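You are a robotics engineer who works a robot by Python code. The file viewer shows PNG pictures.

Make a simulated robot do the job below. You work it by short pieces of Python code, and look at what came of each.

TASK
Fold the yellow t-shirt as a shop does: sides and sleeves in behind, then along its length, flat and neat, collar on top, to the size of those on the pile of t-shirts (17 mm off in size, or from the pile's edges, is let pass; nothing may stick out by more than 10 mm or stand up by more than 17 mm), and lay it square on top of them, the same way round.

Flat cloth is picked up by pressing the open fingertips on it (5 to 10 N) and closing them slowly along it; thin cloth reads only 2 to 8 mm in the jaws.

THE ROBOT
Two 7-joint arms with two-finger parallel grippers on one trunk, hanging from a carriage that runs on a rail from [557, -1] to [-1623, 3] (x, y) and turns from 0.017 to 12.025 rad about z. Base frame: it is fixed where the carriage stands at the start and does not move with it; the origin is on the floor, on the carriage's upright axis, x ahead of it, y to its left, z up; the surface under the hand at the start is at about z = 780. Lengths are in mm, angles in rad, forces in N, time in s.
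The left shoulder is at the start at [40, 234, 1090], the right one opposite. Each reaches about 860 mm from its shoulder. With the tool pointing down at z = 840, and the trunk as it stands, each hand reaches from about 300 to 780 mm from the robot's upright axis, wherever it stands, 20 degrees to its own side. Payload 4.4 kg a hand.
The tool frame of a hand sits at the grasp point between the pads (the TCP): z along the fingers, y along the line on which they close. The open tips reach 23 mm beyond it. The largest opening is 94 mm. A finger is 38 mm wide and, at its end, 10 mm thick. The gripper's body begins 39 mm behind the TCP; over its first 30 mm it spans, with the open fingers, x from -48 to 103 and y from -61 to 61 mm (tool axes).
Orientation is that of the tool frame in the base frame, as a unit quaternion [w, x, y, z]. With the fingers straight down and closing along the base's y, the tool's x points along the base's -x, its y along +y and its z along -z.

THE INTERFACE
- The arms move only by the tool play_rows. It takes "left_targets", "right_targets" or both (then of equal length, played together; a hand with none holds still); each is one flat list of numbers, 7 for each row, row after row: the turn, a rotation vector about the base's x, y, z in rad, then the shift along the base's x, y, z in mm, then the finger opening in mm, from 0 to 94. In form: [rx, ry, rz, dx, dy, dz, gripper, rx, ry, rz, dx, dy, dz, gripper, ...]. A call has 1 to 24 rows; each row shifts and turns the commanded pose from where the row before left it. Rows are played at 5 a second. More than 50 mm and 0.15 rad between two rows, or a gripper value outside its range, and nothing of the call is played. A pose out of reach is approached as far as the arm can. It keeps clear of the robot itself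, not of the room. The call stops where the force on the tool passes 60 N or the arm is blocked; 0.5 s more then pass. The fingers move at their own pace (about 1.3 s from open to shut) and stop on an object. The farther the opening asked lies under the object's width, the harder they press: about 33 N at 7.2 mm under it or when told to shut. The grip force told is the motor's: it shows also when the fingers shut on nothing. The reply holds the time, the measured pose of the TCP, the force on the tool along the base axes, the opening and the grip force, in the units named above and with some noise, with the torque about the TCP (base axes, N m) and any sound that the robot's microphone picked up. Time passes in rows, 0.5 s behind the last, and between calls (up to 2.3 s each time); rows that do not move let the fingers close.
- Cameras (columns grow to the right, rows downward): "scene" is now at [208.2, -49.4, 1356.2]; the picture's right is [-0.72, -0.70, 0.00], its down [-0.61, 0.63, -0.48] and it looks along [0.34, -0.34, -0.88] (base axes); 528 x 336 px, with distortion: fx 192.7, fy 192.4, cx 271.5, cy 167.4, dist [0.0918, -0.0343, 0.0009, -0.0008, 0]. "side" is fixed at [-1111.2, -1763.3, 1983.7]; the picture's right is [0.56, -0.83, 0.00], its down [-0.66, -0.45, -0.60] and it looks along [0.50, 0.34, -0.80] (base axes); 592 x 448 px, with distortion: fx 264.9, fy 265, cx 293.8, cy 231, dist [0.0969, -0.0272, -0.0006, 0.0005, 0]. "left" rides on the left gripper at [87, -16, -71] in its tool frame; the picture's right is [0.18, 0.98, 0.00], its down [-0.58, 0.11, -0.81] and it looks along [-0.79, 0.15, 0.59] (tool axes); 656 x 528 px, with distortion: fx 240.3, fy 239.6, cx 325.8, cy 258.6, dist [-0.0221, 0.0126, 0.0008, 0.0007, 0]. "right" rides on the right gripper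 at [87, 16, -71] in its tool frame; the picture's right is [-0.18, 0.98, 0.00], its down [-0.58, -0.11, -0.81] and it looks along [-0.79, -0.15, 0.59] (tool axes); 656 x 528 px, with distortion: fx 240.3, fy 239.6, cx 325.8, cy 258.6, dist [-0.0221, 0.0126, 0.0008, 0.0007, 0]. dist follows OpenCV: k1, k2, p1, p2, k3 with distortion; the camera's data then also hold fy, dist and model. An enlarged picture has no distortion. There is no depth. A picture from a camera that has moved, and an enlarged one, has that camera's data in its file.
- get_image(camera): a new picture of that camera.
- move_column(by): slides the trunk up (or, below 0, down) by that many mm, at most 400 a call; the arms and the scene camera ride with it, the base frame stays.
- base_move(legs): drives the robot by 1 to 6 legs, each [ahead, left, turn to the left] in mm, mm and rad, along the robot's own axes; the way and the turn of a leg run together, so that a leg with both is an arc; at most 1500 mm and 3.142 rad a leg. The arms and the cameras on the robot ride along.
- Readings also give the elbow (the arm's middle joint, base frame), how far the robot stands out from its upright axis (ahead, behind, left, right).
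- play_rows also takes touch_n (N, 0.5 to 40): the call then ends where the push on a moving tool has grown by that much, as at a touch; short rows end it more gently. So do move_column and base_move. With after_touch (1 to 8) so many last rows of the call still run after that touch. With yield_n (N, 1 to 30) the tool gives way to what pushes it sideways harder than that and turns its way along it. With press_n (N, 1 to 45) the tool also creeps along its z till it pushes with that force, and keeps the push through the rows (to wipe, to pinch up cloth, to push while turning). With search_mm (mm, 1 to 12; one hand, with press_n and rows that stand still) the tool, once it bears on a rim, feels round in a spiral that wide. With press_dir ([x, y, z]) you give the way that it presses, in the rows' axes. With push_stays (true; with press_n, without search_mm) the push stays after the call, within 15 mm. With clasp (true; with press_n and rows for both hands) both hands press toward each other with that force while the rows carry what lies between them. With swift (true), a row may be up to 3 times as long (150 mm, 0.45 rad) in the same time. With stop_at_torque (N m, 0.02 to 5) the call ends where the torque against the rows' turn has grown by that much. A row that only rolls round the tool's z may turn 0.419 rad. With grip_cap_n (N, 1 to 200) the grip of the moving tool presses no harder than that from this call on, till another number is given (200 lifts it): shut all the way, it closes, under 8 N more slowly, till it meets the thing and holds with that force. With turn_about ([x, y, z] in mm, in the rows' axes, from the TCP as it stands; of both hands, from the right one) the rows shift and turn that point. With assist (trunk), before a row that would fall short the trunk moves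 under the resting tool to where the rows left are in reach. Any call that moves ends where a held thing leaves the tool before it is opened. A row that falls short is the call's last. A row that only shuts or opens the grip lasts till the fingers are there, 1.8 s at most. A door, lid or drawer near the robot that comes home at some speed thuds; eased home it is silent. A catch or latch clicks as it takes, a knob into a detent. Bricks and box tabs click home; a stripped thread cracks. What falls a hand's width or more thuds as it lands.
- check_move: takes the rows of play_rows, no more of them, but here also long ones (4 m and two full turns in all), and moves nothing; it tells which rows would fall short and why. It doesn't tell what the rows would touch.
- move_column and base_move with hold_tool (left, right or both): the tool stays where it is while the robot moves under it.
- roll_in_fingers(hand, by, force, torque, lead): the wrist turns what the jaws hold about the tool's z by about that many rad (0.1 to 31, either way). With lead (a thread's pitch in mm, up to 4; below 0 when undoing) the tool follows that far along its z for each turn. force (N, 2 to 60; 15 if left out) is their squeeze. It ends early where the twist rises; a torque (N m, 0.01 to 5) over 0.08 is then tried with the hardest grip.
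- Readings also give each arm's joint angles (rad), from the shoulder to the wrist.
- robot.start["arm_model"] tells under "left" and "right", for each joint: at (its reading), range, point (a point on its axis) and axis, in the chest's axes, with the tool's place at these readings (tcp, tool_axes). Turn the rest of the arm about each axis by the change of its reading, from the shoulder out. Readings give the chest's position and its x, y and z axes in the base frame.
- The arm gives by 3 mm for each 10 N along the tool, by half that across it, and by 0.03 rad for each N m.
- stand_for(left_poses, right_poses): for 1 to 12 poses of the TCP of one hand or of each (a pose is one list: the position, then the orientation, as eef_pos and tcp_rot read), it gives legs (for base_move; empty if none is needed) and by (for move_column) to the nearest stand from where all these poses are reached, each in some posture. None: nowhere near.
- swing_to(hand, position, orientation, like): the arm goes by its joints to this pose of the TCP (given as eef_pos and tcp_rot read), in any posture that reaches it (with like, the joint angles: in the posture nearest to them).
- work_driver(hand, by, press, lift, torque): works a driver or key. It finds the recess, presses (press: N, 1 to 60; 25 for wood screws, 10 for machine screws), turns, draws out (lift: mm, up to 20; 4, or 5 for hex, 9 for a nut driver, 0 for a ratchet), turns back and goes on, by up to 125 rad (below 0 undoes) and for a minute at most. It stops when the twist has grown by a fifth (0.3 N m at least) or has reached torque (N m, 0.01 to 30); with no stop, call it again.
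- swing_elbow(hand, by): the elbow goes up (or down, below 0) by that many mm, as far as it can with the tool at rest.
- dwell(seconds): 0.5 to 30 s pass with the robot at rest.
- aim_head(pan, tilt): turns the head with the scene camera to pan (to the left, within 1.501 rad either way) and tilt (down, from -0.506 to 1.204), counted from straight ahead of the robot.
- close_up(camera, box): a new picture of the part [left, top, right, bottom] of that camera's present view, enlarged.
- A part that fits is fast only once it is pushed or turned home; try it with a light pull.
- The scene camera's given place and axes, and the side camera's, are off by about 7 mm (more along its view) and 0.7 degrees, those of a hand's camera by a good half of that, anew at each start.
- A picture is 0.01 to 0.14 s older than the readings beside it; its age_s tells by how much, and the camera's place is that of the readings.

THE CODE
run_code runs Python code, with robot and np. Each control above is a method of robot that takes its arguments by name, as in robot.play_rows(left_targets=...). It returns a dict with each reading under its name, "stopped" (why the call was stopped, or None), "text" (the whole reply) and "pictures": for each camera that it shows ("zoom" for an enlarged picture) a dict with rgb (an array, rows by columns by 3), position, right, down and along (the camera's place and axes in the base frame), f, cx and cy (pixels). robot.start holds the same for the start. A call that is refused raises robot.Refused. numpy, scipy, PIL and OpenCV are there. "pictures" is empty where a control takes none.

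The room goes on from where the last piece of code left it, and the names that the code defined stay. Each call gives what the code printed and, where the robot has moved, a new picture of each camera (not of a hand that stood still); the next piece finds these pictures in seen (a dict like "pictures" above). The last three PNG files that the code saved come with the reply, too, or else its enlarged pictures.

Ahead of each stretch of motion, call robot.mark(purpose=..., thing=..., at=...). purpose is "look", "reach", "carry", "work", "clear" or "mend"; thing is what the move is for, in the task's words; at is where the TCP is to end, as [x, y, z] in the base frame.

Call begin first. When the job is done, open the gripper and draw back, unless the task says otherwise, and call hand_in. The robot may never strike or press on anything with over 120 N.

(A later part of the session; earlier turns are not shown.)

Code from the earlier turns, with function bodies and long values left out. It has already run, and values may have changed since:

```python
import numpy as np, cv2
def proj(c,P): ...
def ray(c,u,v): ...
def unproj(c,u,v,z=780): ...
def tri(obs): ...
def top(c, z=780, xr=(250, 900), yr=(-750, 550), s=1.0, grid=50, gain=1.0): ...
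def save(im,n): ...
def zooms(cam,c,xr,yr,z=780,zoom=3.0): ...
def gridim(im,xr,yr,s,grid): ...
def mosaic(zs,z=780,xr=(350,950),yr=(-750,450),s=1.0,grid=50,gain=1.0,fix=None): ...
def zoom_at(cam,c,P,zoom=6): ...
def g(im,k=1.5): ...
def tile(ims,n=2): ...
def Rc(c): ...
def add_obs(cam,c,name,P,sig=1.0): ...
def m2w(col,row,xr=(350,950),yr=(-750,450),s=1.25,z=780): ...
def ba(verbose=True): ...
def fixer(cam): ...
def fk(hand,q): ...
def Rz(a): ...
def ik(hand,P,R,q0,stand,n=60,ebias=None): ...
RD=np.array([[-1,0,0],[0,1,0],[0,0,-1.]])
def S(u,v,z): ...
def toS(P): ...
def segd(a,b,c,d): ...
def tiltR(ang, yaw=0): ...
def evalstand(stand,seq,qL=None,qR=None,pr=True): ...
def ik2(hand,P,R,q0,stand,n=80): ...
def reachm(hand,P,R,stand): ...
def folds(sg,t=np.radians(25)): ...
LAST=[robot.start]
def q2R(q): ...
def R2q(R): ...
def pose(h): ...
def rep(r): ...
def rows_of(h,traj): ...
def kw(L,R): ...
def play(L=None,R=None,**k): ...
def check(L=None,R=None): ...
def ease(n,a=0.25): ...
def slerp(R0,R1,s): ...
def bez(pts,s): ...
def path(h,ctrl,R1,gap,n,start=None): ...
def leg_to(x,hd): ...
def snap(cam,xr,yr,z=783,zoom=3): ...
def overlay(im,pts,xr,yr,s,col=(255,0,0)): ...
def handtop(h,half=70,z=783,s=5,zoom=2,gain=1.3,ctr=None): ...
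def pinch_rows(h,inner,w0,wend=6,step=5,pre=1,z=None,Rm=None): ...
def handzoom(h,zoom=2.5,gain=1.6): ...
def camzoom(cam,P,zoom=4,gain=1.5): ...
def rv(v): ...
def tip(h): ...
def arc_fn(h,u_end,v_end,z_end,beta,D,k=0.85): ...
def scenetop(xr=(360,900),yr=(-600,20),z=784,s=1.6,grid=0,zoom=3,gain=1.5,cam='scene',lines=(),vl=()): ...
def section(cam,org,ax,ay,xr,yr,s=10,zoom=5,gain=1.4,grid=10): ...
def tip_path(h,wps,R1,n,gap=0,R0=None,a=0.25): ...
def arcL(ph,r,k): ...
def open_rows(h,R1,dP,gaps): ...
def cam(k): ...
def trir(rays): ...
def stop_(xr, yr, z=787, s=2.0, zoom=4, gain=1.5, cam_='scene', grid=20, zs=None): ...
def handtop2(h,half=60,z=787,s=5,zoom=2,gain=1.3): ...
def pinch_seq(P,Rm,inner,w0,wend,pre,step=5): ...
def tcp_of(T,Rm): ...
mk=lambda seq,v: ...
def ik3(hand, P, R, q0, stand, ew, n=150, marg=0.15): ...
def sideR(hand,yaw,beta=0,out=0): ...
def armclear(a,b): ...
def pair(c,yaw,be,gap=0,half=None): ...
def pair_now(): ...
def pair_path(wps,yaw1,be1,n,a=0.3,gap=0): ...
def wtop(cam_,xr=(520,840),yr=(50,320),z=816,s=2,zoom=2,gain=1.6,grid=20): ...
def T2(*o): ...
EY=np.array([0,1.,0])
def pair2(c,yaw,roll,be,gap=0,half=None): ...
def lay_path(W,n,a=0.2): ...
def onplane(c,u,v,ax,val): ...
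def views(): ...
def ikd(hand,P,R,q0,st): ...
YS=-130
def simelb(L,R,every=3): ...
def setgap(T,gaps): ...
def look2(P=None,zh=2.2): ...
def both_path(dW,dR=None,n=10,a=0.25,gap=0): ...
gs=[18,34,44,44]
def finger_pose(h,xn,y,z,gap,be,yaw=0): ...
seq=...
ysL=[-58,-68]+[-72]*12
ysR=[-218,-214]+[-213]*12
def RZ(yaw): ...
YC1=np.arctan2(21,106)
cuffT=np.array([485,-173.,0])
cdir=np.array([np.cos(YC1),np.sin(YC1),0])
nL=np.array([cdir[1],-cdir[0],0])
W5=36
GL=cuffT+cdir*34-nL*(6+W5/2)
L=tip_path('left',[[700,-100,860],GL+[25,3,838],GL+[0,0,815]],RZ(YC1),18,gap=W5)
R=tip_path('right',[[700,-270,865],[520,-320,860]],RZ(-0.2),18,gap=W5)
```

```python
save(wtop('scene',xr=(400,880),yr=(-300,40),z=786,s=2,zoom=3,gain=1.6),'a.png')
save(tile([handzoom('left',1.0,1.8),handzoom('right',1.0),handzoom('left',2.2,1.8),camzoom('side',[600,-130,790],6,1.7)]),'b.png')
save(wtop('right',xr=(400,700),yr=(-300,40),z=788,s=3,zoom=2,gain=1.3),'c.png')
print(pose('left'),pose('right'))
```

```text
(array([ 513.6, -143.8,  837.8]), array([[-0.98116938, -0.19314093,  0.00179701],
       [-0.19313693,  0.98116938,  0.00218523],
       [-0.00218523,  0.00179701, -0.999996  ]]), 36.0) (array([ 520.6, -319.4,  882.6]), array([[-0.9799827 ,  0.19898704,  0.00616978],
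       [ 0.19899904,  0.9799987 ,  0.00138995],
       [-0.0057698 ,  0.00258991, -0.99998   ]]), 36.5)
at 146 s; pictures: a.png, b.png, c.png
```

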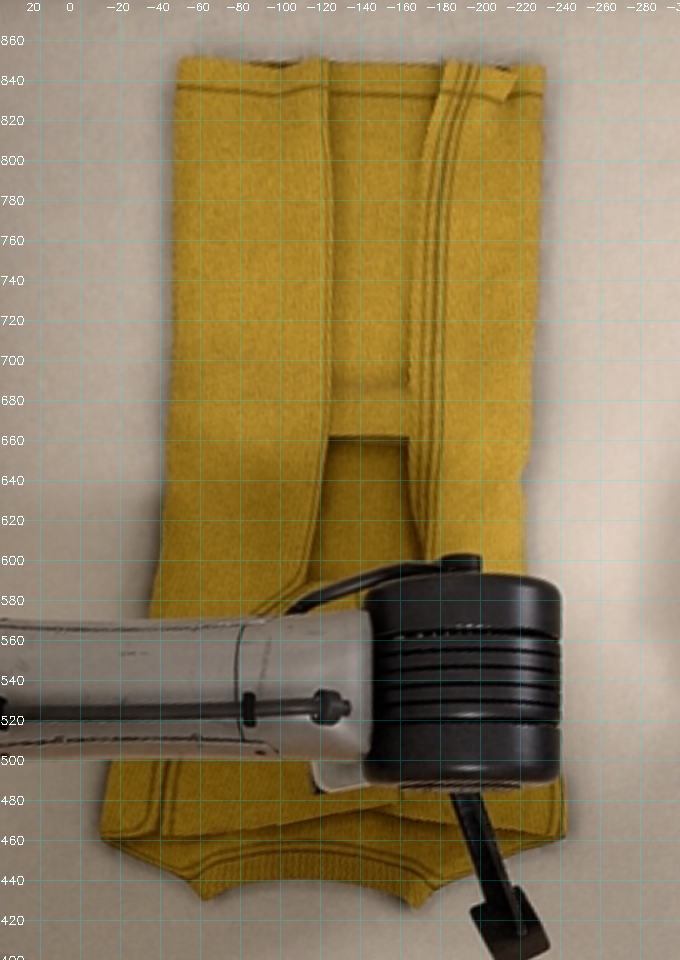

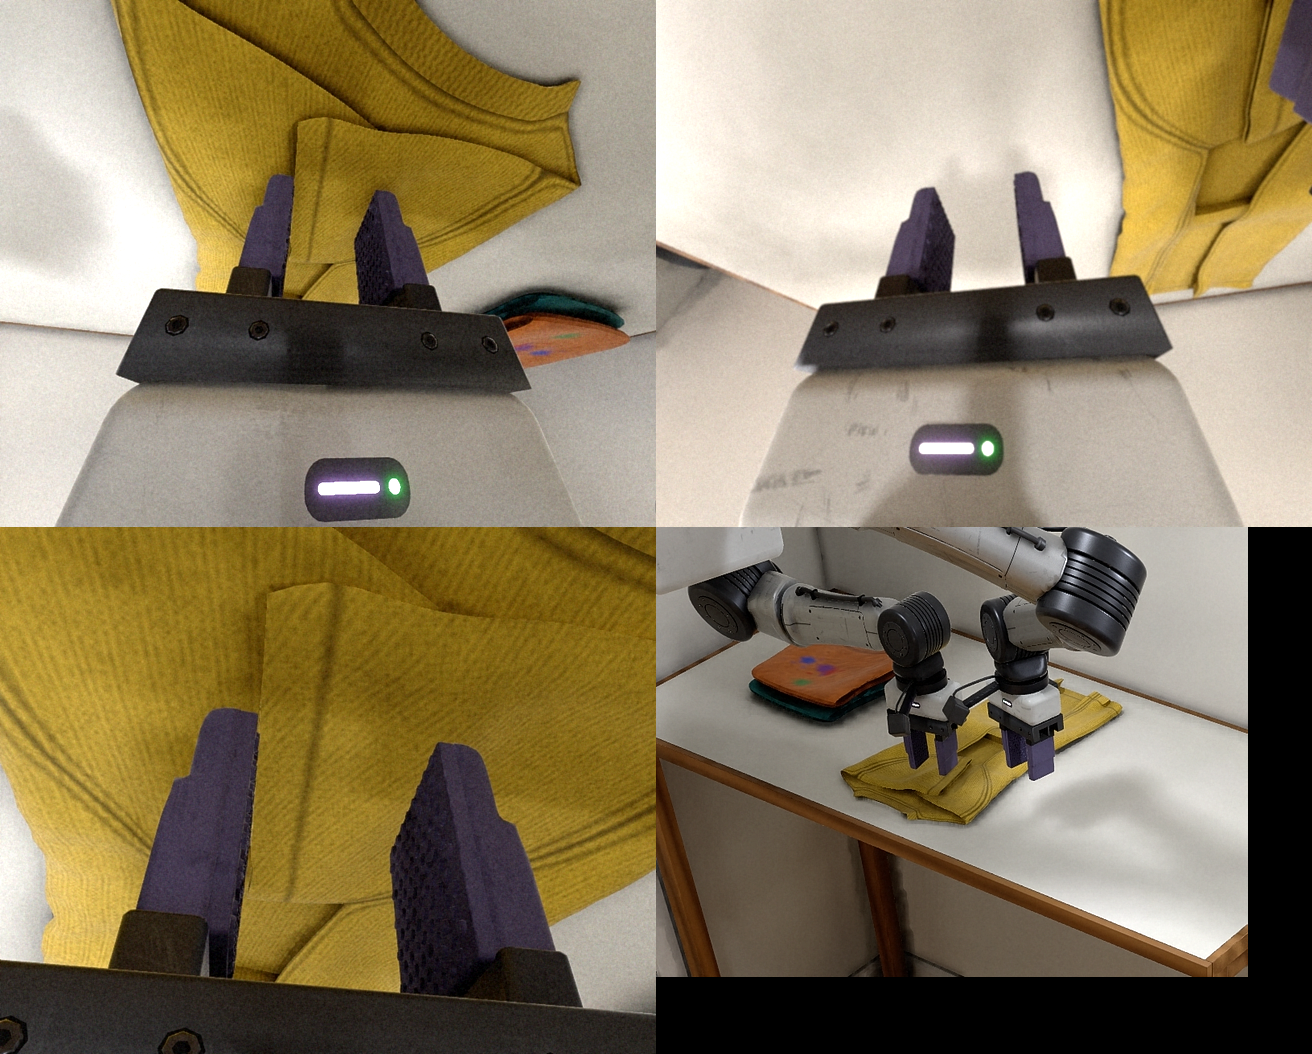

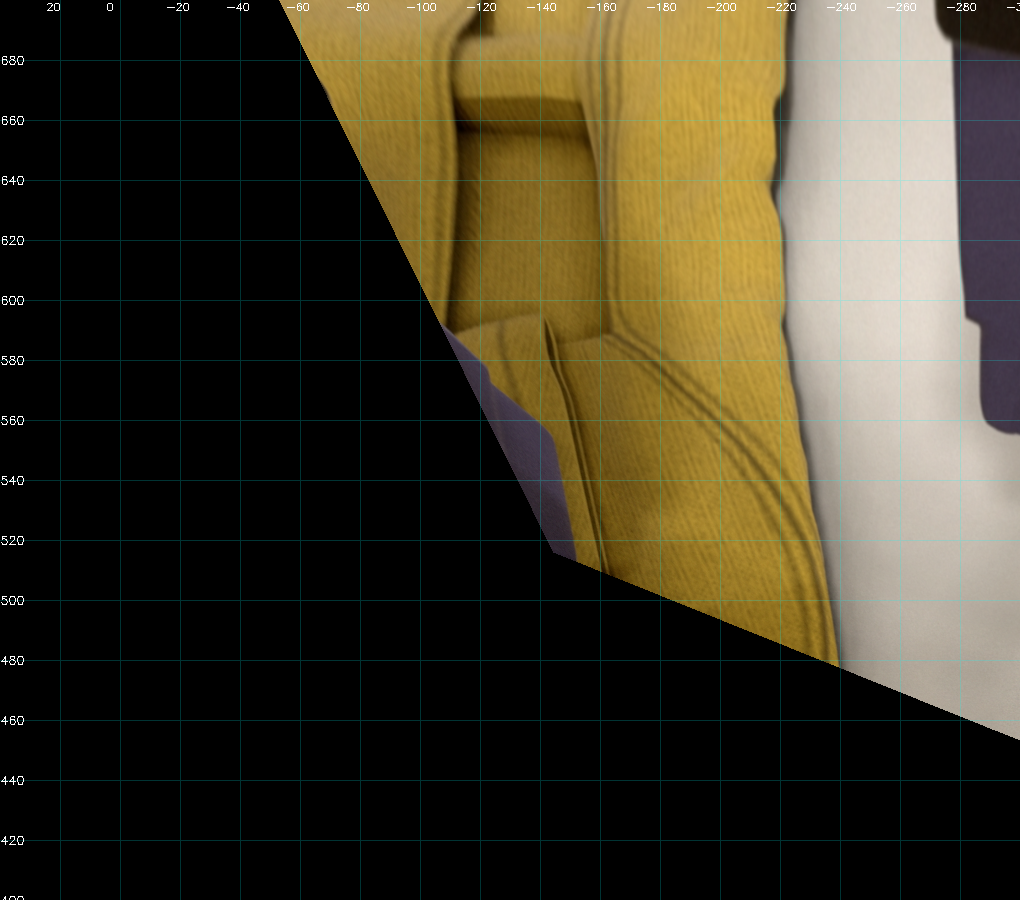

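```python
p,Rm,_=pose('left')
RL=RZ(YC1)
T=np.array([513.7,-143,788.0])
robot.mark(purpose='mend',thing='yellow t-shirt: upper sleeve cuff',at=[513.7,-143,811])
L=tip_path('left',[T],RL,5,gap=36)
L+= [L[-1]]*2
r=play(L)
print(tip('left'))
save(tile([handzoom('left',2.2,1.8),camzoom('side',[513,-143,790],6,1.7)]),'a.png')
```

```text
t 147.8 stopped None base [255.1, 0.9, -0.249] chest [253.9, -0.5, 1319.7]
  left [ 513.7 -143.3  812. ] S [110.2  92.9 812. ] F [1.5, -0.4, 1.4] gap 36.0 grip 0.1 elb [500.0, 183.0, 977.0] q [ 0.4   0.09 -1.31  1.64  0.41 -1.65  1.76]
  right [ 520.7 -319.6  882.7] S [-63.9 121.4 882.7] F [-1.6, 0.6, 0.6] gap 36.5 grip 0.2 elb [367.0, -567.0, 1196.0] q [ 1.08  0.94 -1.89  2.1   0.9  -1.14  1.3 ]
[ 513.74581348 -143.29562585  789.00004604]
at 148 s; pictures: scene, left, side, a.png
```

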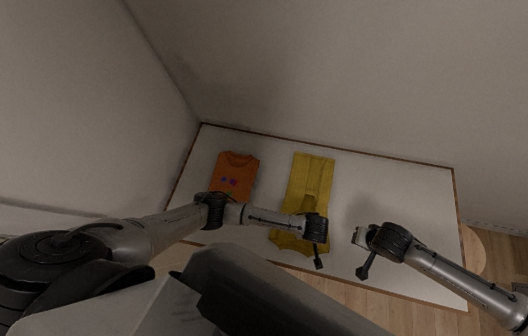

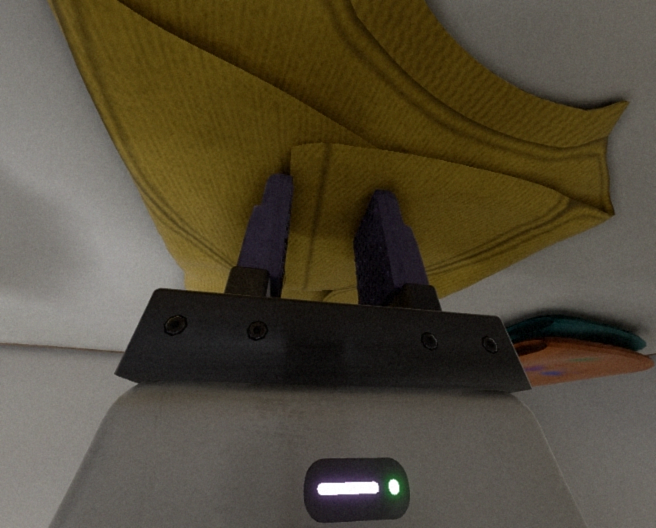

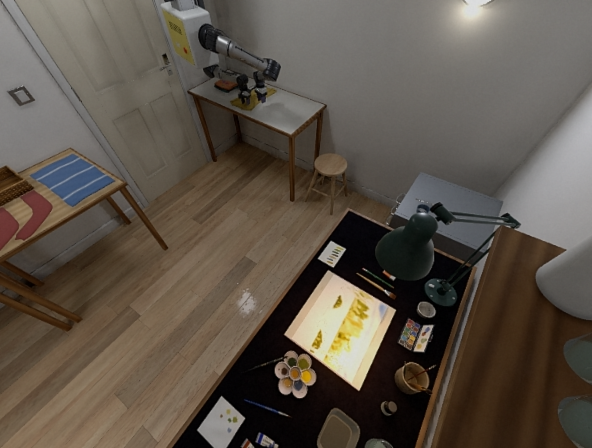

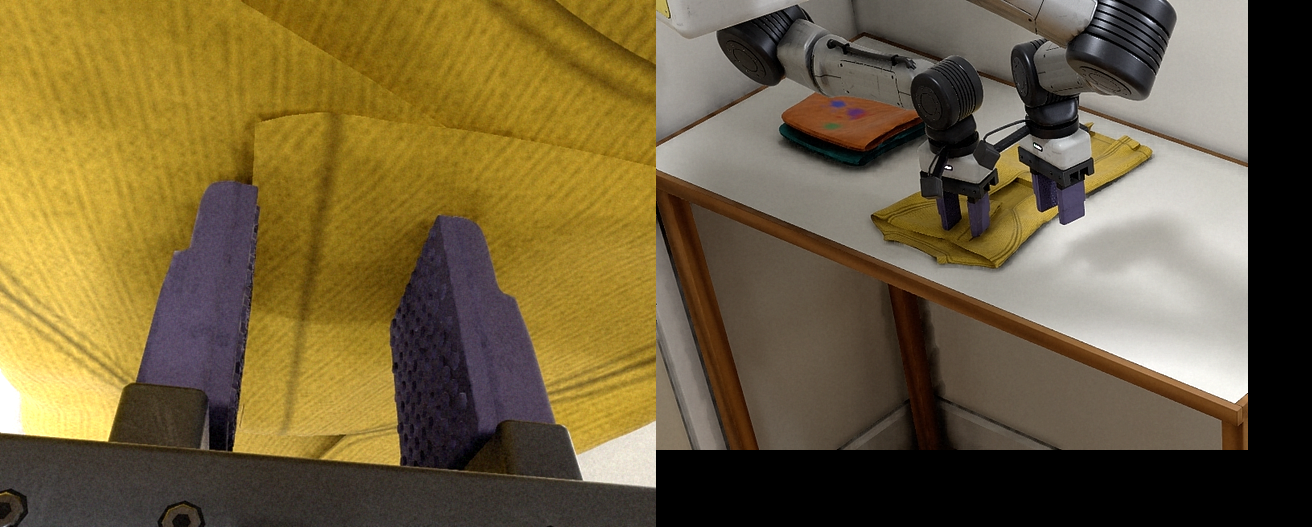

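```python
c=robot.get_image(camera='left')['pictures']['left'];p,Rm,_=pose('left')
a=g(zoom_at('left',c,p+Rm@[10,-18,23],6)['rgb'],2.0)
b=g(zoom_at('left',c,p+Rm@[10,18,23],6)['rgb'],2.0)
d=camzoom('right',tip('left'),4,1.3)
save(tile([a,b,d]),'a.png')
r=robot.dwell(seconds=0.5) if False else None
```

```text
at 148 s; pictures: a.png
```

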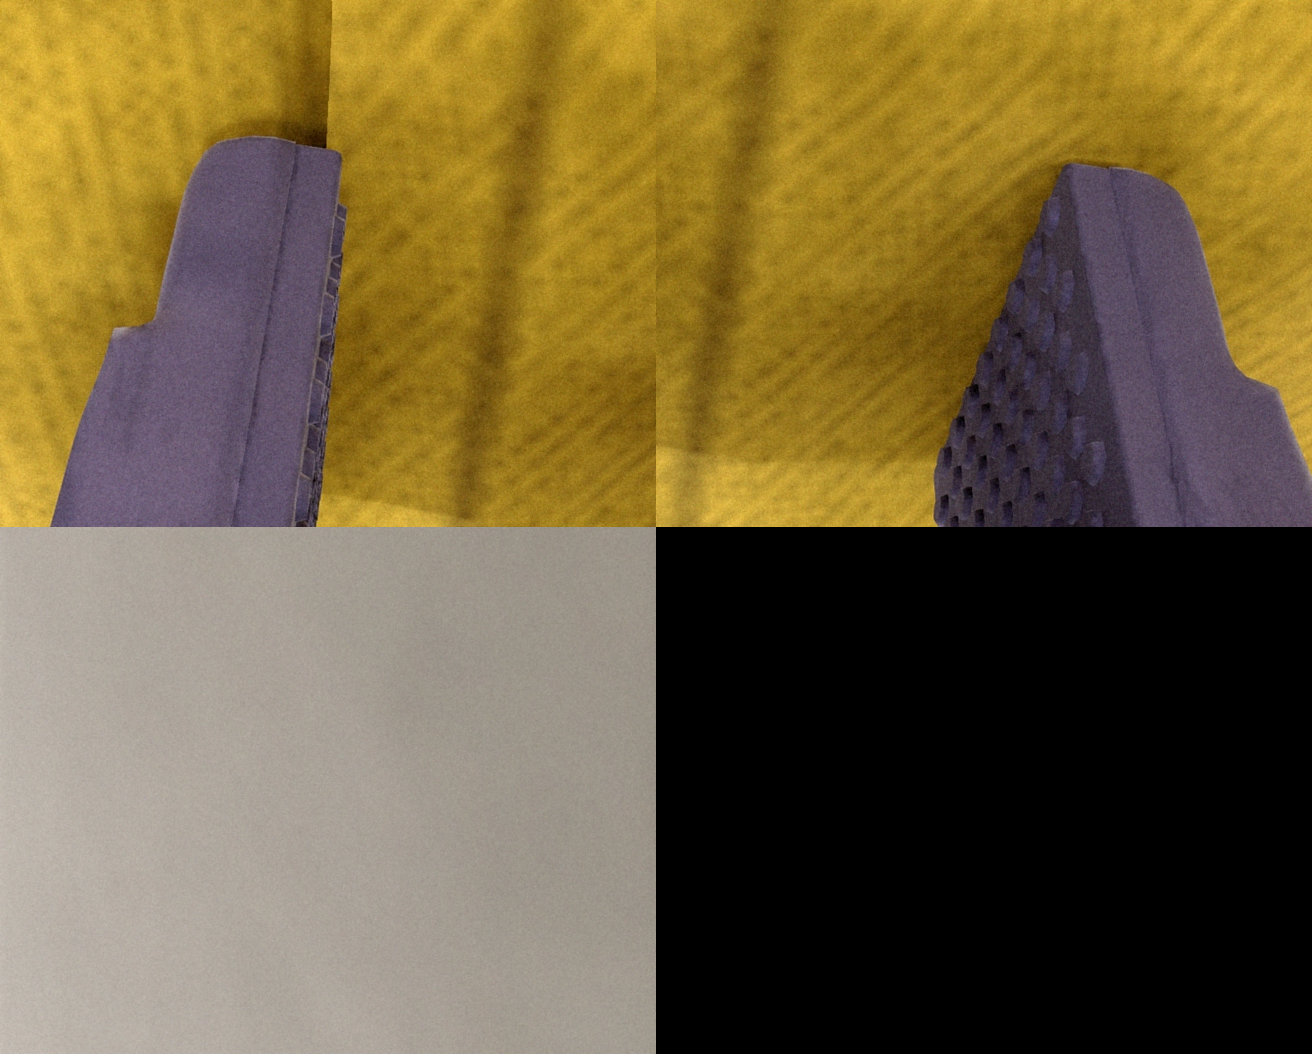

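```python
p,Rm,_=pose('left')
P=p+[0,0,-0.8]
robot.mark(purpose='mend',thing='yellow t-shirt: pinch upper sleeve cuff',at=list(P+Rz(YC1)@EY*15))
L=pinch_seq(P,Rm,Rz(YC1)@EY,36,5,1,5)
r=play(L)
print(tip('left'))
save(tile([handzoom('left',2.2,1.8),camzoom('side',[513,-143,790],6,1.7)]),'a.png')
```

```text
t 149.9 stopped None base [255.1, 0.9, -0.249] chest [253.9, -0.6, 1319.7]
  left [ 510.9 -127.3  811.4] S [125.7  88.2 811.4] F [0.4, -0.9, 1.3] gap 6.3 grip 4.9 elb [498.0, 201.0, 974.0] q [ 0.38  0.14 -1.3   1.69  0.4  -1.65  1.76]
  right [ 520.7 -319.8  882.7] S [-64.1 121.4 882.7] F [-1.2, 0.4, 0.9] gap 36.5 grip 0.0 elb [367.0, -567.0, 1196.0] q [ 1.08  0.94 -1.89  2.1   0.9  -1.14  1.3 ]
[ 510.82646619 -127.49216345  788.40092032]
at 150 s; pictures: scene, left, side, a.png
```

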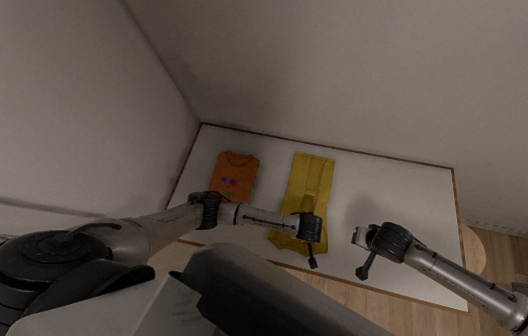

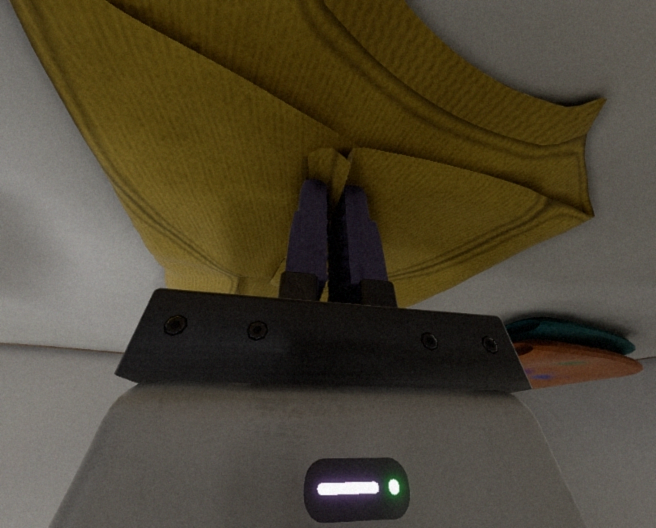

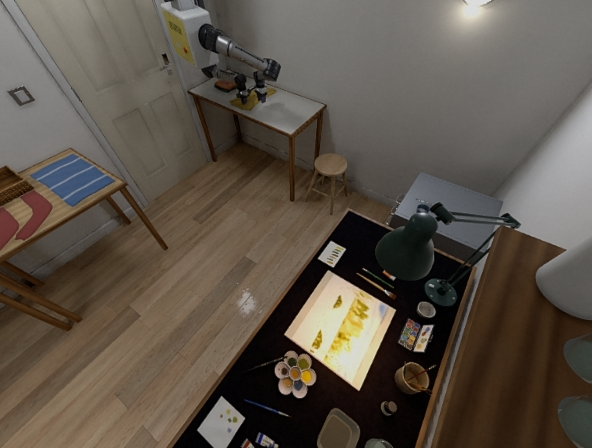

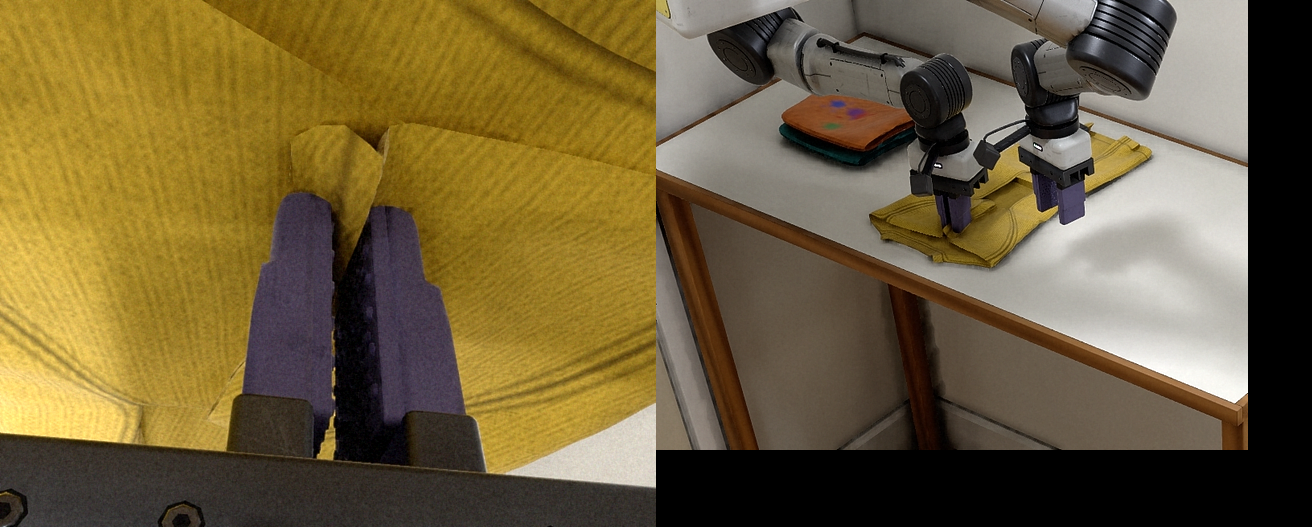

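```python
print(pose('left'),tip('left'),LAST[-1]['time'])
robot.mark(purpose='mend',thing='yellow t-shirt: open upper sleeve',at=[509,-100,868])
t0=tip('left');Rm=pose('left')[1]
L=[(pose('left')[0],Rm,0)]*2+tip_path('left',[[510.5,-122,812],[509,-100,845]],Rm,7,gap=0)
r=play(L)
print(tip('left'))
save(tile([handzoom('left',1.3,1.8),camzoom('side',[513,-143,790],6,1.7),handzoom('right',1.0,1.3),camzoom('scene',[513,-143,790],4,1.7)]),'a.png')
```

```text
(array([ 510.9, -127.3,  811.4]), array([[-0.98077725, -0.19510448, -0.00319712],
       [-0.19507247,  0.98075324, -0.00835493],
       [ 0.00476567, -0.00757066, -0.99995999]]), 6.3) [ 510.82646619 -127.49216345  788.40092032] 149.9
t 152.1 stopped None base [255.1, 0.9, -0.249] chest [253.8, -0.5, 1319.3]
  left [508.3 -99.8 867.8] S [152.7  82.3 867.8] F [0.6, 1.2, -0.4] gap 6.3 grip 4.3 elb [509.0, 225.0, 978.0] q [ 0.39  0.2  -1.27  1.92  0.45 -1.81  1.81]
  right [ 520.5 -319.7  882.8] S [-64.1 121.2 882.8] F [-1.1, 0.3, 1.0] gap 36.5 grip 0.0 elb [367.0, -567.0, 1196.0] q [ 1.08  0.95 -1.88  2.1   0.9  -1.14  1.3 ]
[ 508.23097639 -100.03794738  844.80133446]
at 152 s; pictures: scene, left, side, a.png
```

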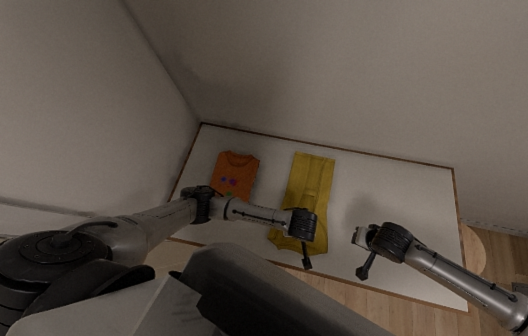

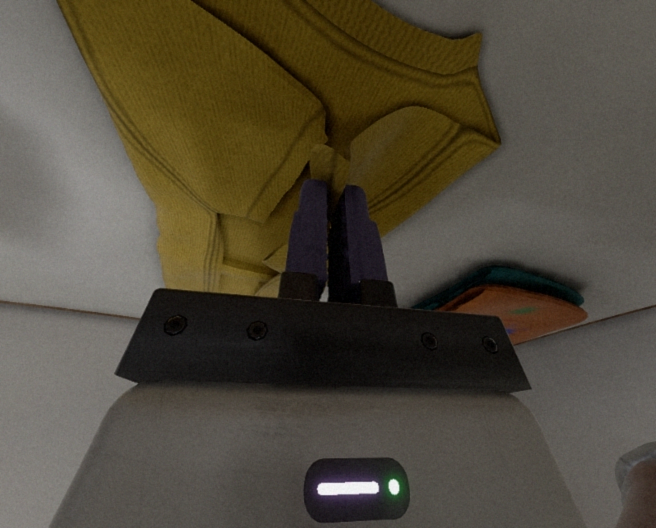

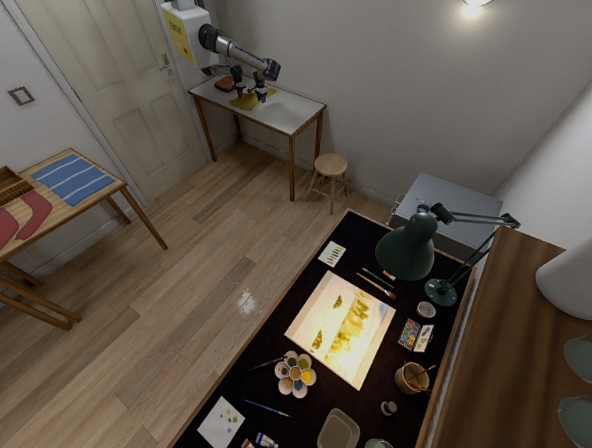

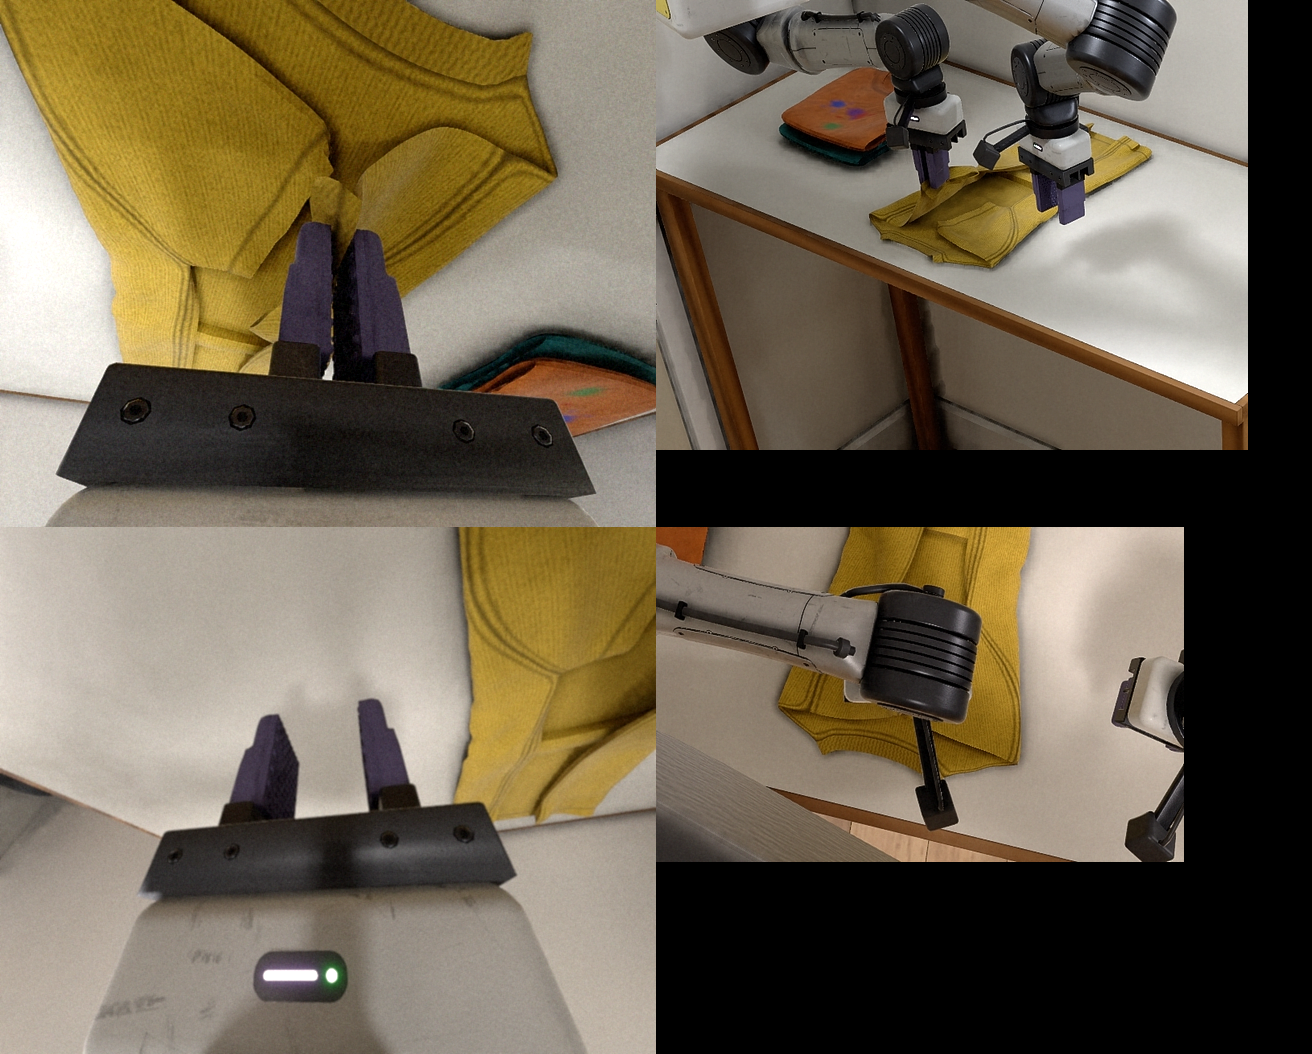

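```python
for r in LAST[-60:]:
    print(r['time'],r['left_finger_gap'],r['left_grip_force'],r['right_finger_gap'],r['right_grip_force'])
print(LAST[-1]['text'])
save(wtop('left',xr=(400,700),yr=(-300,40),z=788,s=3,zoom=2,gain=1.8),'c.png')
```

```text
0.0 94.0 0.0 94.0 0.1
2.8 94.0 0.0 94.0 0.1
4.7 94.0 0.0 94.0 0.1
8.7 36.4 0.0 36.2 0.1
10.2 36.4 0.3 36.2 0.1
12.6 6.8 4.3 36.2 0.1
16.0 6.8 4.1 6.8 5.1
20.5 3.8 33.5 4.0 32.9
23.7 3.8 33.0 4.0 33.2
29.0 3.6 32.3 4.0 32.6
30.4 70.0 0.0 69.7 0.1
33.8 70.0 0.0 69.7 0.1
36.0 38.2 0.0 37.6 0.0
40.0 38.2 0.0 37.6 0.1
43.6 4.1 33.2 40.3 0.0
46.1 4.1 33.3 7.4 9.4
49.2 4.1 32.7 7.0 7.9
53.1 4.0 32.7 6.8 7.5
54.8 4.0 33.0 6.8 6.8
56.7 59.6 0.2 60.1 0.1
60.2 55.6 0.1 56.2 0.1
64.9 55.6 0.0 56.2 0.1
67.3 55.6 0.0 56.2 0.1
68.7 55.6 0.1 56.2 0.1
78.5 8.3 11.7 7.9 8.3
82.0 7.9 11.1 7.9 7.9
86.2 7.6 9.5 7.6 6.8
88.7 7.6 9.2 7.6 6.9
92.4 7.6 10.0 7.6 6.5
94.1 7.6 10.0 7.6 6.4
96.6 7.6 9.3 7.6 7.2
101.1 7.6 9.5 7.6 6.9
104.1 7.6 9.5 7.6 6.6
106.1 7.6 9.5 7.6 6.4
108.3 7.6 9.7 7.6 6.2
111.8 7.6 9.3 7.4 6.3
116.7 7.6 10.0 7.6 6.7
119.9 39.6 0.0 40.5 0.1
126.7 39.6 0.0 40.5 0.0
128.9 35.6 0.1 36.5 0.3
131.4 4.7 33.4 4.0 33.1
133.5 4.7 33.2 4.0 33.1
137.6 4.7 32.7 4.0 33.2
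139.0 43.6 0.0 43.9 0.0
142.3 28.1 0.2 28.4 0.0
146.4 36.0 0.1 36.5 0.1
147.8 36.0 0.1 36.5 0.2
149.9 6.3 4.9 36.5 0.0
152.1 6.3 4.3 36.5 0.0
time: 152.1
left_eef_pos: [508.3, -99.8, 867.8]
left_tcp_rot: [-0.002, -0.098, 0.995, -0.005]
left_wrist_force: [0.6, 1.2, -0.4]
left_ft_torque: [-0.12, 0.2, 0.02]
left_finger_gap: 6.3
left_grip_force: 4.3
left_joint angles: [0.393, 0.204, -1.271, 1.915, 0.452, -1.806, 1.81]
left_elbow: [509.0, 225.0, 978.0]
right_eef_pos: [520.5, -319.7, 882.8]
right_tcp_rot: [0.002, 0.099, 0.995, 0.002]
right_wrist_force: [-1.1, 0.3, 1.0]
right_ft_torque: [-0.18, 0.0, -0.12]
right_finger_gap: 36.5
right_grip_force: 0.0
right_joint angles: [1.079, 0.946, -1.885, 2.101, 0.904, -1.145, 1.302]
right_elbow: [367.0, -567.0, 1196.0]
left joints allow a turn about the tool's z of: [5.76, -1.92]
trunk travel left (down, up): [-537.0, 233.0]
robot x, y, heading: [255.1, 0.9, -0.249]
stands out: [390.0, 90.0, 350.0, 600.0]
chest position: [253.8, -0.5, 1319.3]
chest axes: [[0.9689, -0.2474, -0.0001], [0.2474, 0.9689, 0.0], [0.0001, 0.0, 1.0]]
head pan, tilt: [0.45, 1.201]
at 152 s; pictures: c.png
```

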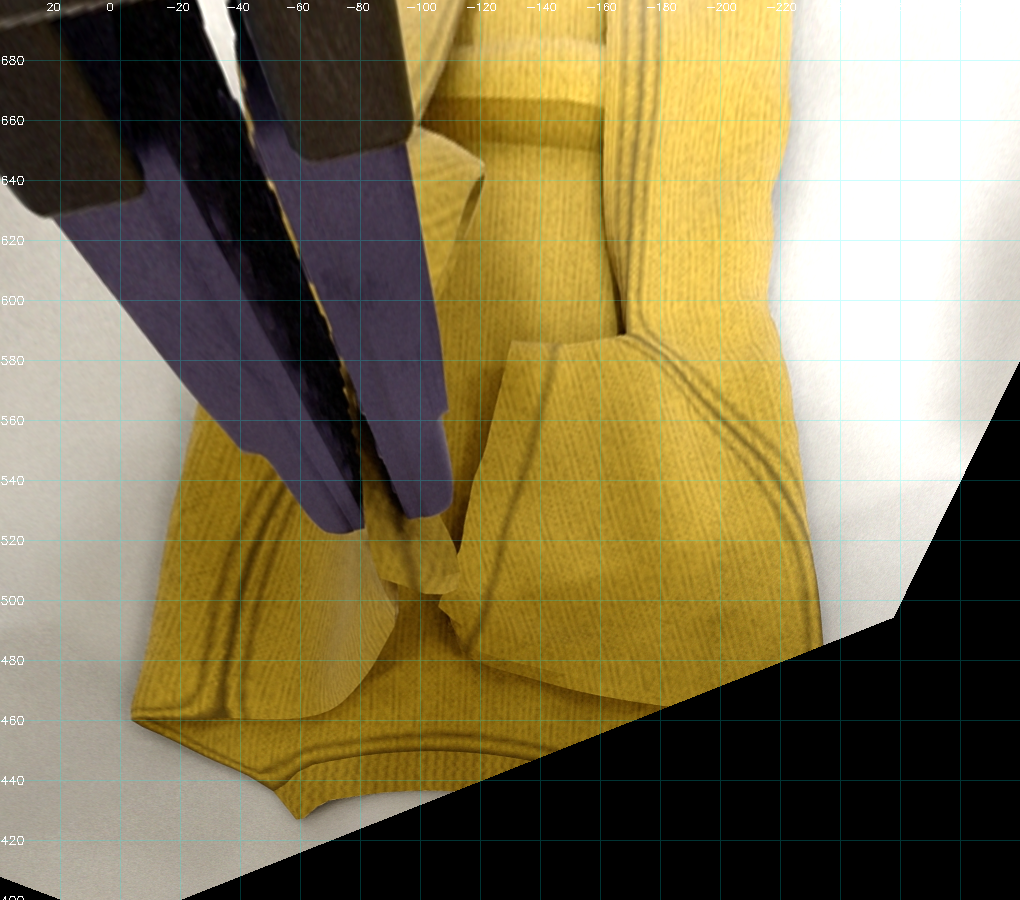

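```python
RL1=rv([-0.15,0,0])@RZ(0.10)
L=tip_path('left',[[506,-60,874],[505,-10,884],[505,38,870]],RL1,12,gap=0)
YC2=-0.25
GR=np.array([519,-113,0])+Rz(YC2)@EY*(-21)
R=tip_path('right',[[518,-240,862],[GR[0],GR[1],825]],RZ(YC2),12,gap=36)
print(GR)
check(L,R)
print(simelb(L,R))
```

```text
[ 513.80451686 -133.34716086    0.        ]
left_targets 12 max step 16.7 0.018
right_targets 12 max step 22.6 0.005
every row is in reach
2 0 0 [511. 248. 981.] [ 385. -554. 1185.] [ 0.39  0.26 -1.26  2.02  0.47 -1.82  1.81] [ 1.06  0.88 -1.88  2.13  0.88 -1.2   1.39]
5 0 0 [512. 297. 990.] [ 418. -523. 1158.] [ 0.37  0.4  -1.23  2.19  0.5  -1.81  1.79] [ 1.03  0.74 -1.86  2.14  0.84 -1.28  1.54]
8 0 0 [ 505.  357. 1007.] [ 448. -475. 1122.] [ 0.32  0.56 -1.21  2.29  0.5  -1.7   1.73] [ 0.96  0.57 -1.86  2.08  0.8  -1.34  1.67]
11 0 0 [ 498.  391. 1020.] [ 461. -443. 1101.] [ 0.29  0.65 -1.21  2.31  0.5  -1.6   1.69] [ 0.92  0.47 -1.86  2.01  0.77 -1.36  1.72]
None
at 152 s; pictures: scene, side
```

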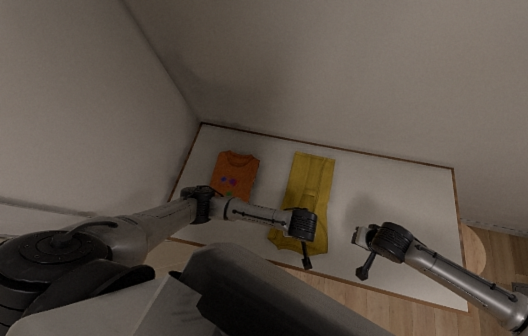

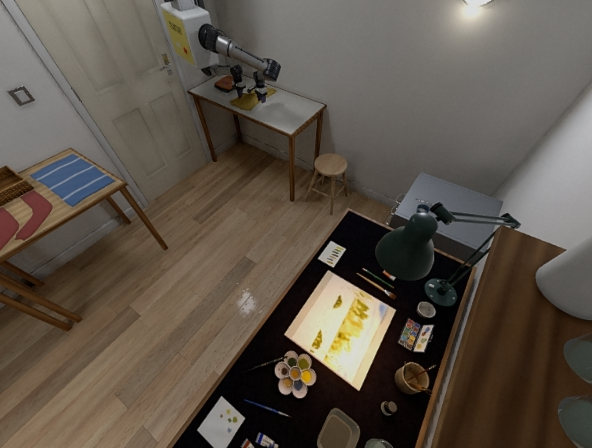

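```python
r_=LAST[-1]; qL=np.array(r_['left_joint angles']);qR=np.array(r_['right_joint angles'])
def selfm(hand,P,Rm,q0,st,steps=40,sg=1):
    q,e,pts=ik(hand,P,Rm,q0,st);out=[];prev=None
    for i in range(steps):
        p,r,pp,axs=fk(hand,q);J=np.concatenate([np.cross(axs,p-pp).T/300,axs.T]);n=np.linalg.svd(J)[2][-1]
        if prev is None: n=n*np.sign(n[2])*sg
        else: n=n*np.sign(n@prev)
        prev=n;q,e,pts=ik(hand,P,Rm,q+0.1*n,st)
        out.append((q.copy(),e,pts[3]))
    return out
st=(253.8,-0.249,1319.3)
for sg in(1,-1):
    o=selfm('left',pose('left')[0],pose('left')[1],qL,st,24,sg)
    for q,e,el in o[::3]: print(sg,round(e),el.round(),q.round(2))
print('--- turning the carriage')
for x0,hd in[(254,-0.249),(254,-0.5),(200,-0.5),(150,-0.45),(120,-0.25),(80,-0.25),(150,-0.25),(200,-0.7)]:
    q=qL.copy();q2=qR.copy()
    for s in np.linspace(0,1,8):
        s2=(254+(x0-254)*s,-0.249+(hd+0.249)*s,1319.3)
        q,e,pts=ik('left',*pose('left')[:2],q,s2); q2,e2,pts2=ik('right',*pose('right')[:2],q2,s2)
    for l,rr in zip(L,R):
        q,e,pts=ik('left',l[0],l[1],q,s2); q2,e2,pts2=ik('right',rr[0],rr[1],q2,s2)
    print(x0,hd,round(e),round(e2),pts[3].round(),pts2[3].round(),q.round(2),q2.round(2))
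```

```text
1 0 [493. 223. 972.] [ 0.35  0.19 -1.22  1.91  0.41 -1.83  1.76]
1 0 [447. 214. 956.] [ 0.21  0.13 -1.08  1.91  0.27 -1.88  1.6 ]
1 0 [400. 199. 947.] [ 0.09  0.05 -0.95  1.91  0.12 -1.91  1.43]
1 0 [355. 178. 946.] [-0.02 -0.04 -0.82  1.91 -0.04 -1.92  1.26]
1 0 [312. 151. 951.] [-0.12 -0.14 -0.71  1.91 -0.19 -1.9   1.08]
1 0 [273. 119. 965.] [-0.22 -0.26 -0.6   1.91 -0.34 -1.86  0.91]
1 0 [243.  86. 984.] [-0.29 -0.38 -0.51  1.91 -0.47 -1.79  0.76]
1 0 [243.  86. 984.] [-0.29 -0.38 -0.51  1.91 -0.47 -1.79  0.76]
-1 0 [524. 226. 986.] [ 0.44  0.22 -1.32  1.91  0.49 -1.78  1.86]
-1 0 [ 567.  223. 1012.] [ 0.59  0.24 -1.48  1.91  0.61 -1.69  2.  ]
-1 0 [ 606.  214. 1044.] [ 0.74  0.24 -1.64  1.91  0.72 -1.59  2.13]
-1 0 [ 640.  197. 1081.] [ 0.9   0.22 -1.81  1.91  0.82 -1.47  2.26]
-1 0 [ 667.  173. 1122.] [ 1.05  0.17 -1.97  1.91  0.9  -1.33  2.37]
-1 0 [ 685.  142. 1165.] [ 1.19  0.1  -2.12  1.91  0.97 -1.19  2.49]
-1 0 [ 692.  106. 1209.] [ 1.32 -0.   -2.27  1.91  1.03 -1.03  2.6 ]
-1 0 [ 687.   65. 1250.] [ 1.45 -0.12 -2.41  1.91  1.07 -0.86  2.72]
--- turning the carriage
254 -0.249 0 0 [ 498.  391. 1020.] [ 461. -443. 1101.] [ 0.29  0.65 -1.21  2.31  0.5  -1.6   1.69] [ 0.92  0.47 -1.86  2.01  0.77 -1.36  1.72]
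254 -0.5 0 0 [ 564.  387. 1046.] [ 403. -428. 1099.] [ 0.12  0.82 -1.13  2.42  0.4  -1.53  1.89] [ 0.96  0.27 -1.88  1.87  0.85 -1.36  1.54]
200 -0.5 0 0 [ 526.  392. 1060.] [ 376. -411. 1113.] [ 0.16  0.86 -1.01  2.35  0.54 -1.48  1.79] [ 1.01  0.19 -1.86  1.71  0.94 -1.3   1.44]
150 -0.45 0 0 [ 476.  391. 1061.] [ 358. -397. 1125.] [ 0.24  0.83 -0.95  2.23  0.67 -1.47  1.64] [ 1.05  0.17 -1.84  1.58  1.02 -1.26  1.37]
120 -0.25 0 0 [ 408.  378. 1039.] [ 381. -405. 1134.] [ 0.43  0.64 -1.01  2.04  0.74 -1.54  1.43] [ 1.06  0.33 -1.81  1.63  1.03 -1.23  1.46]
80 -0.25 0 0 [ 383.  369. 1044.] [ 355. -388. 1141.] [ 0.48  0.62 -0.98  1.94  0.79 -1.53  1.35] [ 1.09  0.28 -1.8   1.49  1.1  -1.2   1.36]
150 -0.25 0 0 [ 428.  383. 1035.] [ 400. -416. 1128.] [ 0.39  0.65 -1.04  2.11  0.69 -1.55  1.49] [ 1.03  0.37 -1.82  1.73  0.97 -1.25  1.52]
200 -0.7 0 0 [ 587.  379. 1100.] [ 335. -387. 1113.] [-0.03  1.01 -0.94  2.43  0.46 -1.37  1.98] [ 1.01  0.01 -1.89  1.58  0.99 -1.3   1.29]
at 152 s; pictures: none, as the robot has not moved
```

```python
o=selfm('left',pose('left')[0],pose('left')[1],qL,st,24,1)
for yend,tl in[(-5,0),(-5,0.1),(10,0),(38,0)]:
    RL1=rv([tl,0,0])@RZ(0.10)
    L=tip_path('left',[[506,-60,874],[505,yend,884 if yend<20 else 870]],RL1,12,gap=0)
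    for k in(None,5,8,11):
        q=qL.copy() if k is None else o[k][0].copy()
        for l in L: q,e,pts=ik('left',l[0],l[1],q,st)
        print(yend,tl,k,round(e),pts[3].round(),q.round(2))
```

```text
-5 0 None 0 [517. 314. 997.] [ 0.38  0.45 -1.25  2.22  0.52 -1.88  1.76]
-5 0 5 0 [448. 300. 966.] [ 0.16  0.35 -1.02  2.22  0.35 -1.98  1.52]
-5 0 8 0 [447. 300. 966.] [ 0.16  0.35 -1.02  2.22  0.35 -1.98  1.52]
-5 0 11 0 [242. 158. 964.] [-0.33 -0.19 -0.48  2.22 -0.34 -1.99  0.62]
-5 0.1 None 0 [522. 295. 994.] [ 0.4   0.4  -1.26  2.18  0.54 -1.98  1.78]
-5 0.1 5 0 [519. 294. 993.] [ 0.39  0.39 -1.25  2.18  0.53 -1.99  1.77]
-5 0.1 8 0 [519. 294. 993.] [ 0.39  0.39 -1.25  2.18  0.53 -1.99  1.77]
-5 0.1 11 0 [229. 125. 976.] [-0.35 -0.29 -0.46  2.18 -0.53 -1.99  0.52]
10 0 None 0 [ 516.  330. 1001.] [ 0.36  0.49 -1.24  2.25  0.52 -1.86  1.75]
10 0 5 0 [445. 315. 969.] [ 0.14  0.39 -1.    2.25  0.36 -1.97  1.51]
10 0 8 0 [443. 315. 968.] [ 0.14  0.39 -1.    2.25  0.35 -1.97  1.5 ]
10 0 11 0 [237. 166. 965.] [-0.34 -0.17 -0.45  2.25 -0.32 -1.99  0.6 ]
38 0 None 0 [ 508.  362. 1011.] [ 0.33  0.58 -1.24  2.27  0.51 -1.79  1.73]
38 0 5 0 [427. 345. 974.] [ 0.07  0.46 -0.95  2.27  0.34 -1.91  1.46]
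38 0 8 0 [418. 342. 971.] [ 0.04  0.44 -0.92  2.27  0.32 -1.92  1.42]
38 0 11 0 [250. 217. 957.] [-0.34 -0.03 -0.45  2.27 -0.18 -1.97  0.69]
at 152 s; pictures: none, as the robot has not moved
```

```python
RL1=RZ(-0.08)
L=tip_path('left',[[507,-55,872],[507,2,880]],RL1,10,gap=0); L+=[L[-1]]*3
R=tip_path('right',[[518,-235,860],[GR[0],GR[1]-4,822]],RZ(YC2),13,gap=36)
check(L,R); simelb(L,R)
robot.mark(purpose='mend',thing='yellow t-shirt: open upper sleeve, reach lower cuff',at=[GR[0],GR[1]-4,845])
r=play(L,R)
print(tip('left'),tip('right'))
save(tile([handzoom('left',1.0,1.8),camzoom('side',[513,-120,790],6,1.7),handzoom('right',1.0,1.3),handzoom('right',2.2,1.3)]),'a.png')
save(tile([wtop('right',xr=(400,700),yr=(-300,40),z=788,s=2,zoom=2,gain=1.3),wtop('left',xr=(400,700),yr=(-300,40),z=788,s=2,zoom=2,gain=1.8)]),'b.png')
```

```text
left_targets 13 max step 14.4 0.035
right_targets 13 max step 19.9 0.005
every row is in reach
2 0 0 [516. 244. 983.] [ 383. -555. 1185.] [ 0.4   0.26 -1.27  2.01  0.48 -1.84  1.77] [ 1.07  0.89 -1.88  2.13  0.88 -1.19  1.38]
5 0 0 [525. 279. 993.] [ 414. -527. 1162.] [ 0.42  0.36 -1.28  2.13  0.53 -1.86  1.7 ] [ 1.03  0.76 -1.86  2.14  0.85 -1.27  1.52]
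8 0 0 [ 530.  318. 1005.] [ 442. -487. 1130.] [ 0.42  0.47 -1.29  2.22  0.55 -1.84  1.62] [ 0.97  0.62 -1.86  2.09  0.81 -1.32  1.64]
11 0 0 [ 530.  323. 1007.] [ 457. -450. 1104.] [ 0.42  0.48 -1.3   2.23  0.55 -1.83  1.61] [ 0.92  0.5  -1.86  2.02  0.77 -1.34  1.71]
12 0 0 [ 530.  323. 1007.] [ 459. -446. 1101.] [ 0.42  0.48 -1.3   2.23  0.55 -1.83  1.61] [ 0.91  0.48 -1.86  2.01  0.77 -1.35  1.71]
t 155.4 stopped None base [255.1, 0.9, -0.249] chest [253.7, -0.5, 1319.9]
  left [507.4   1.3 903.1] S [253.   69.1 903.1] F [1.7, 0.9, 1.0] gap 6.1 grip 4.1 elb [530.0, 321.0, 1007.0] q [ 0.42  0.48 -1.29  2.22  0.55 -1.84  1.61]
  right [ 513.4 -137.1  845.3] S [116.3  91.9 845.3] F [-1.5, -1.0, 1.0] gap 36.5 grip 0.1 elb [461.0, -445.0, 1103.0] q [ 0.92  0.48 -1.87  2.01  0.77 -1.34  1.73]
[507.359409     1.43972139 880.10046022] [ 513.49124602 -137.1116817   822.30018396]
at 156 s; pictures: scene, right, left, side, a.png, b.png
```

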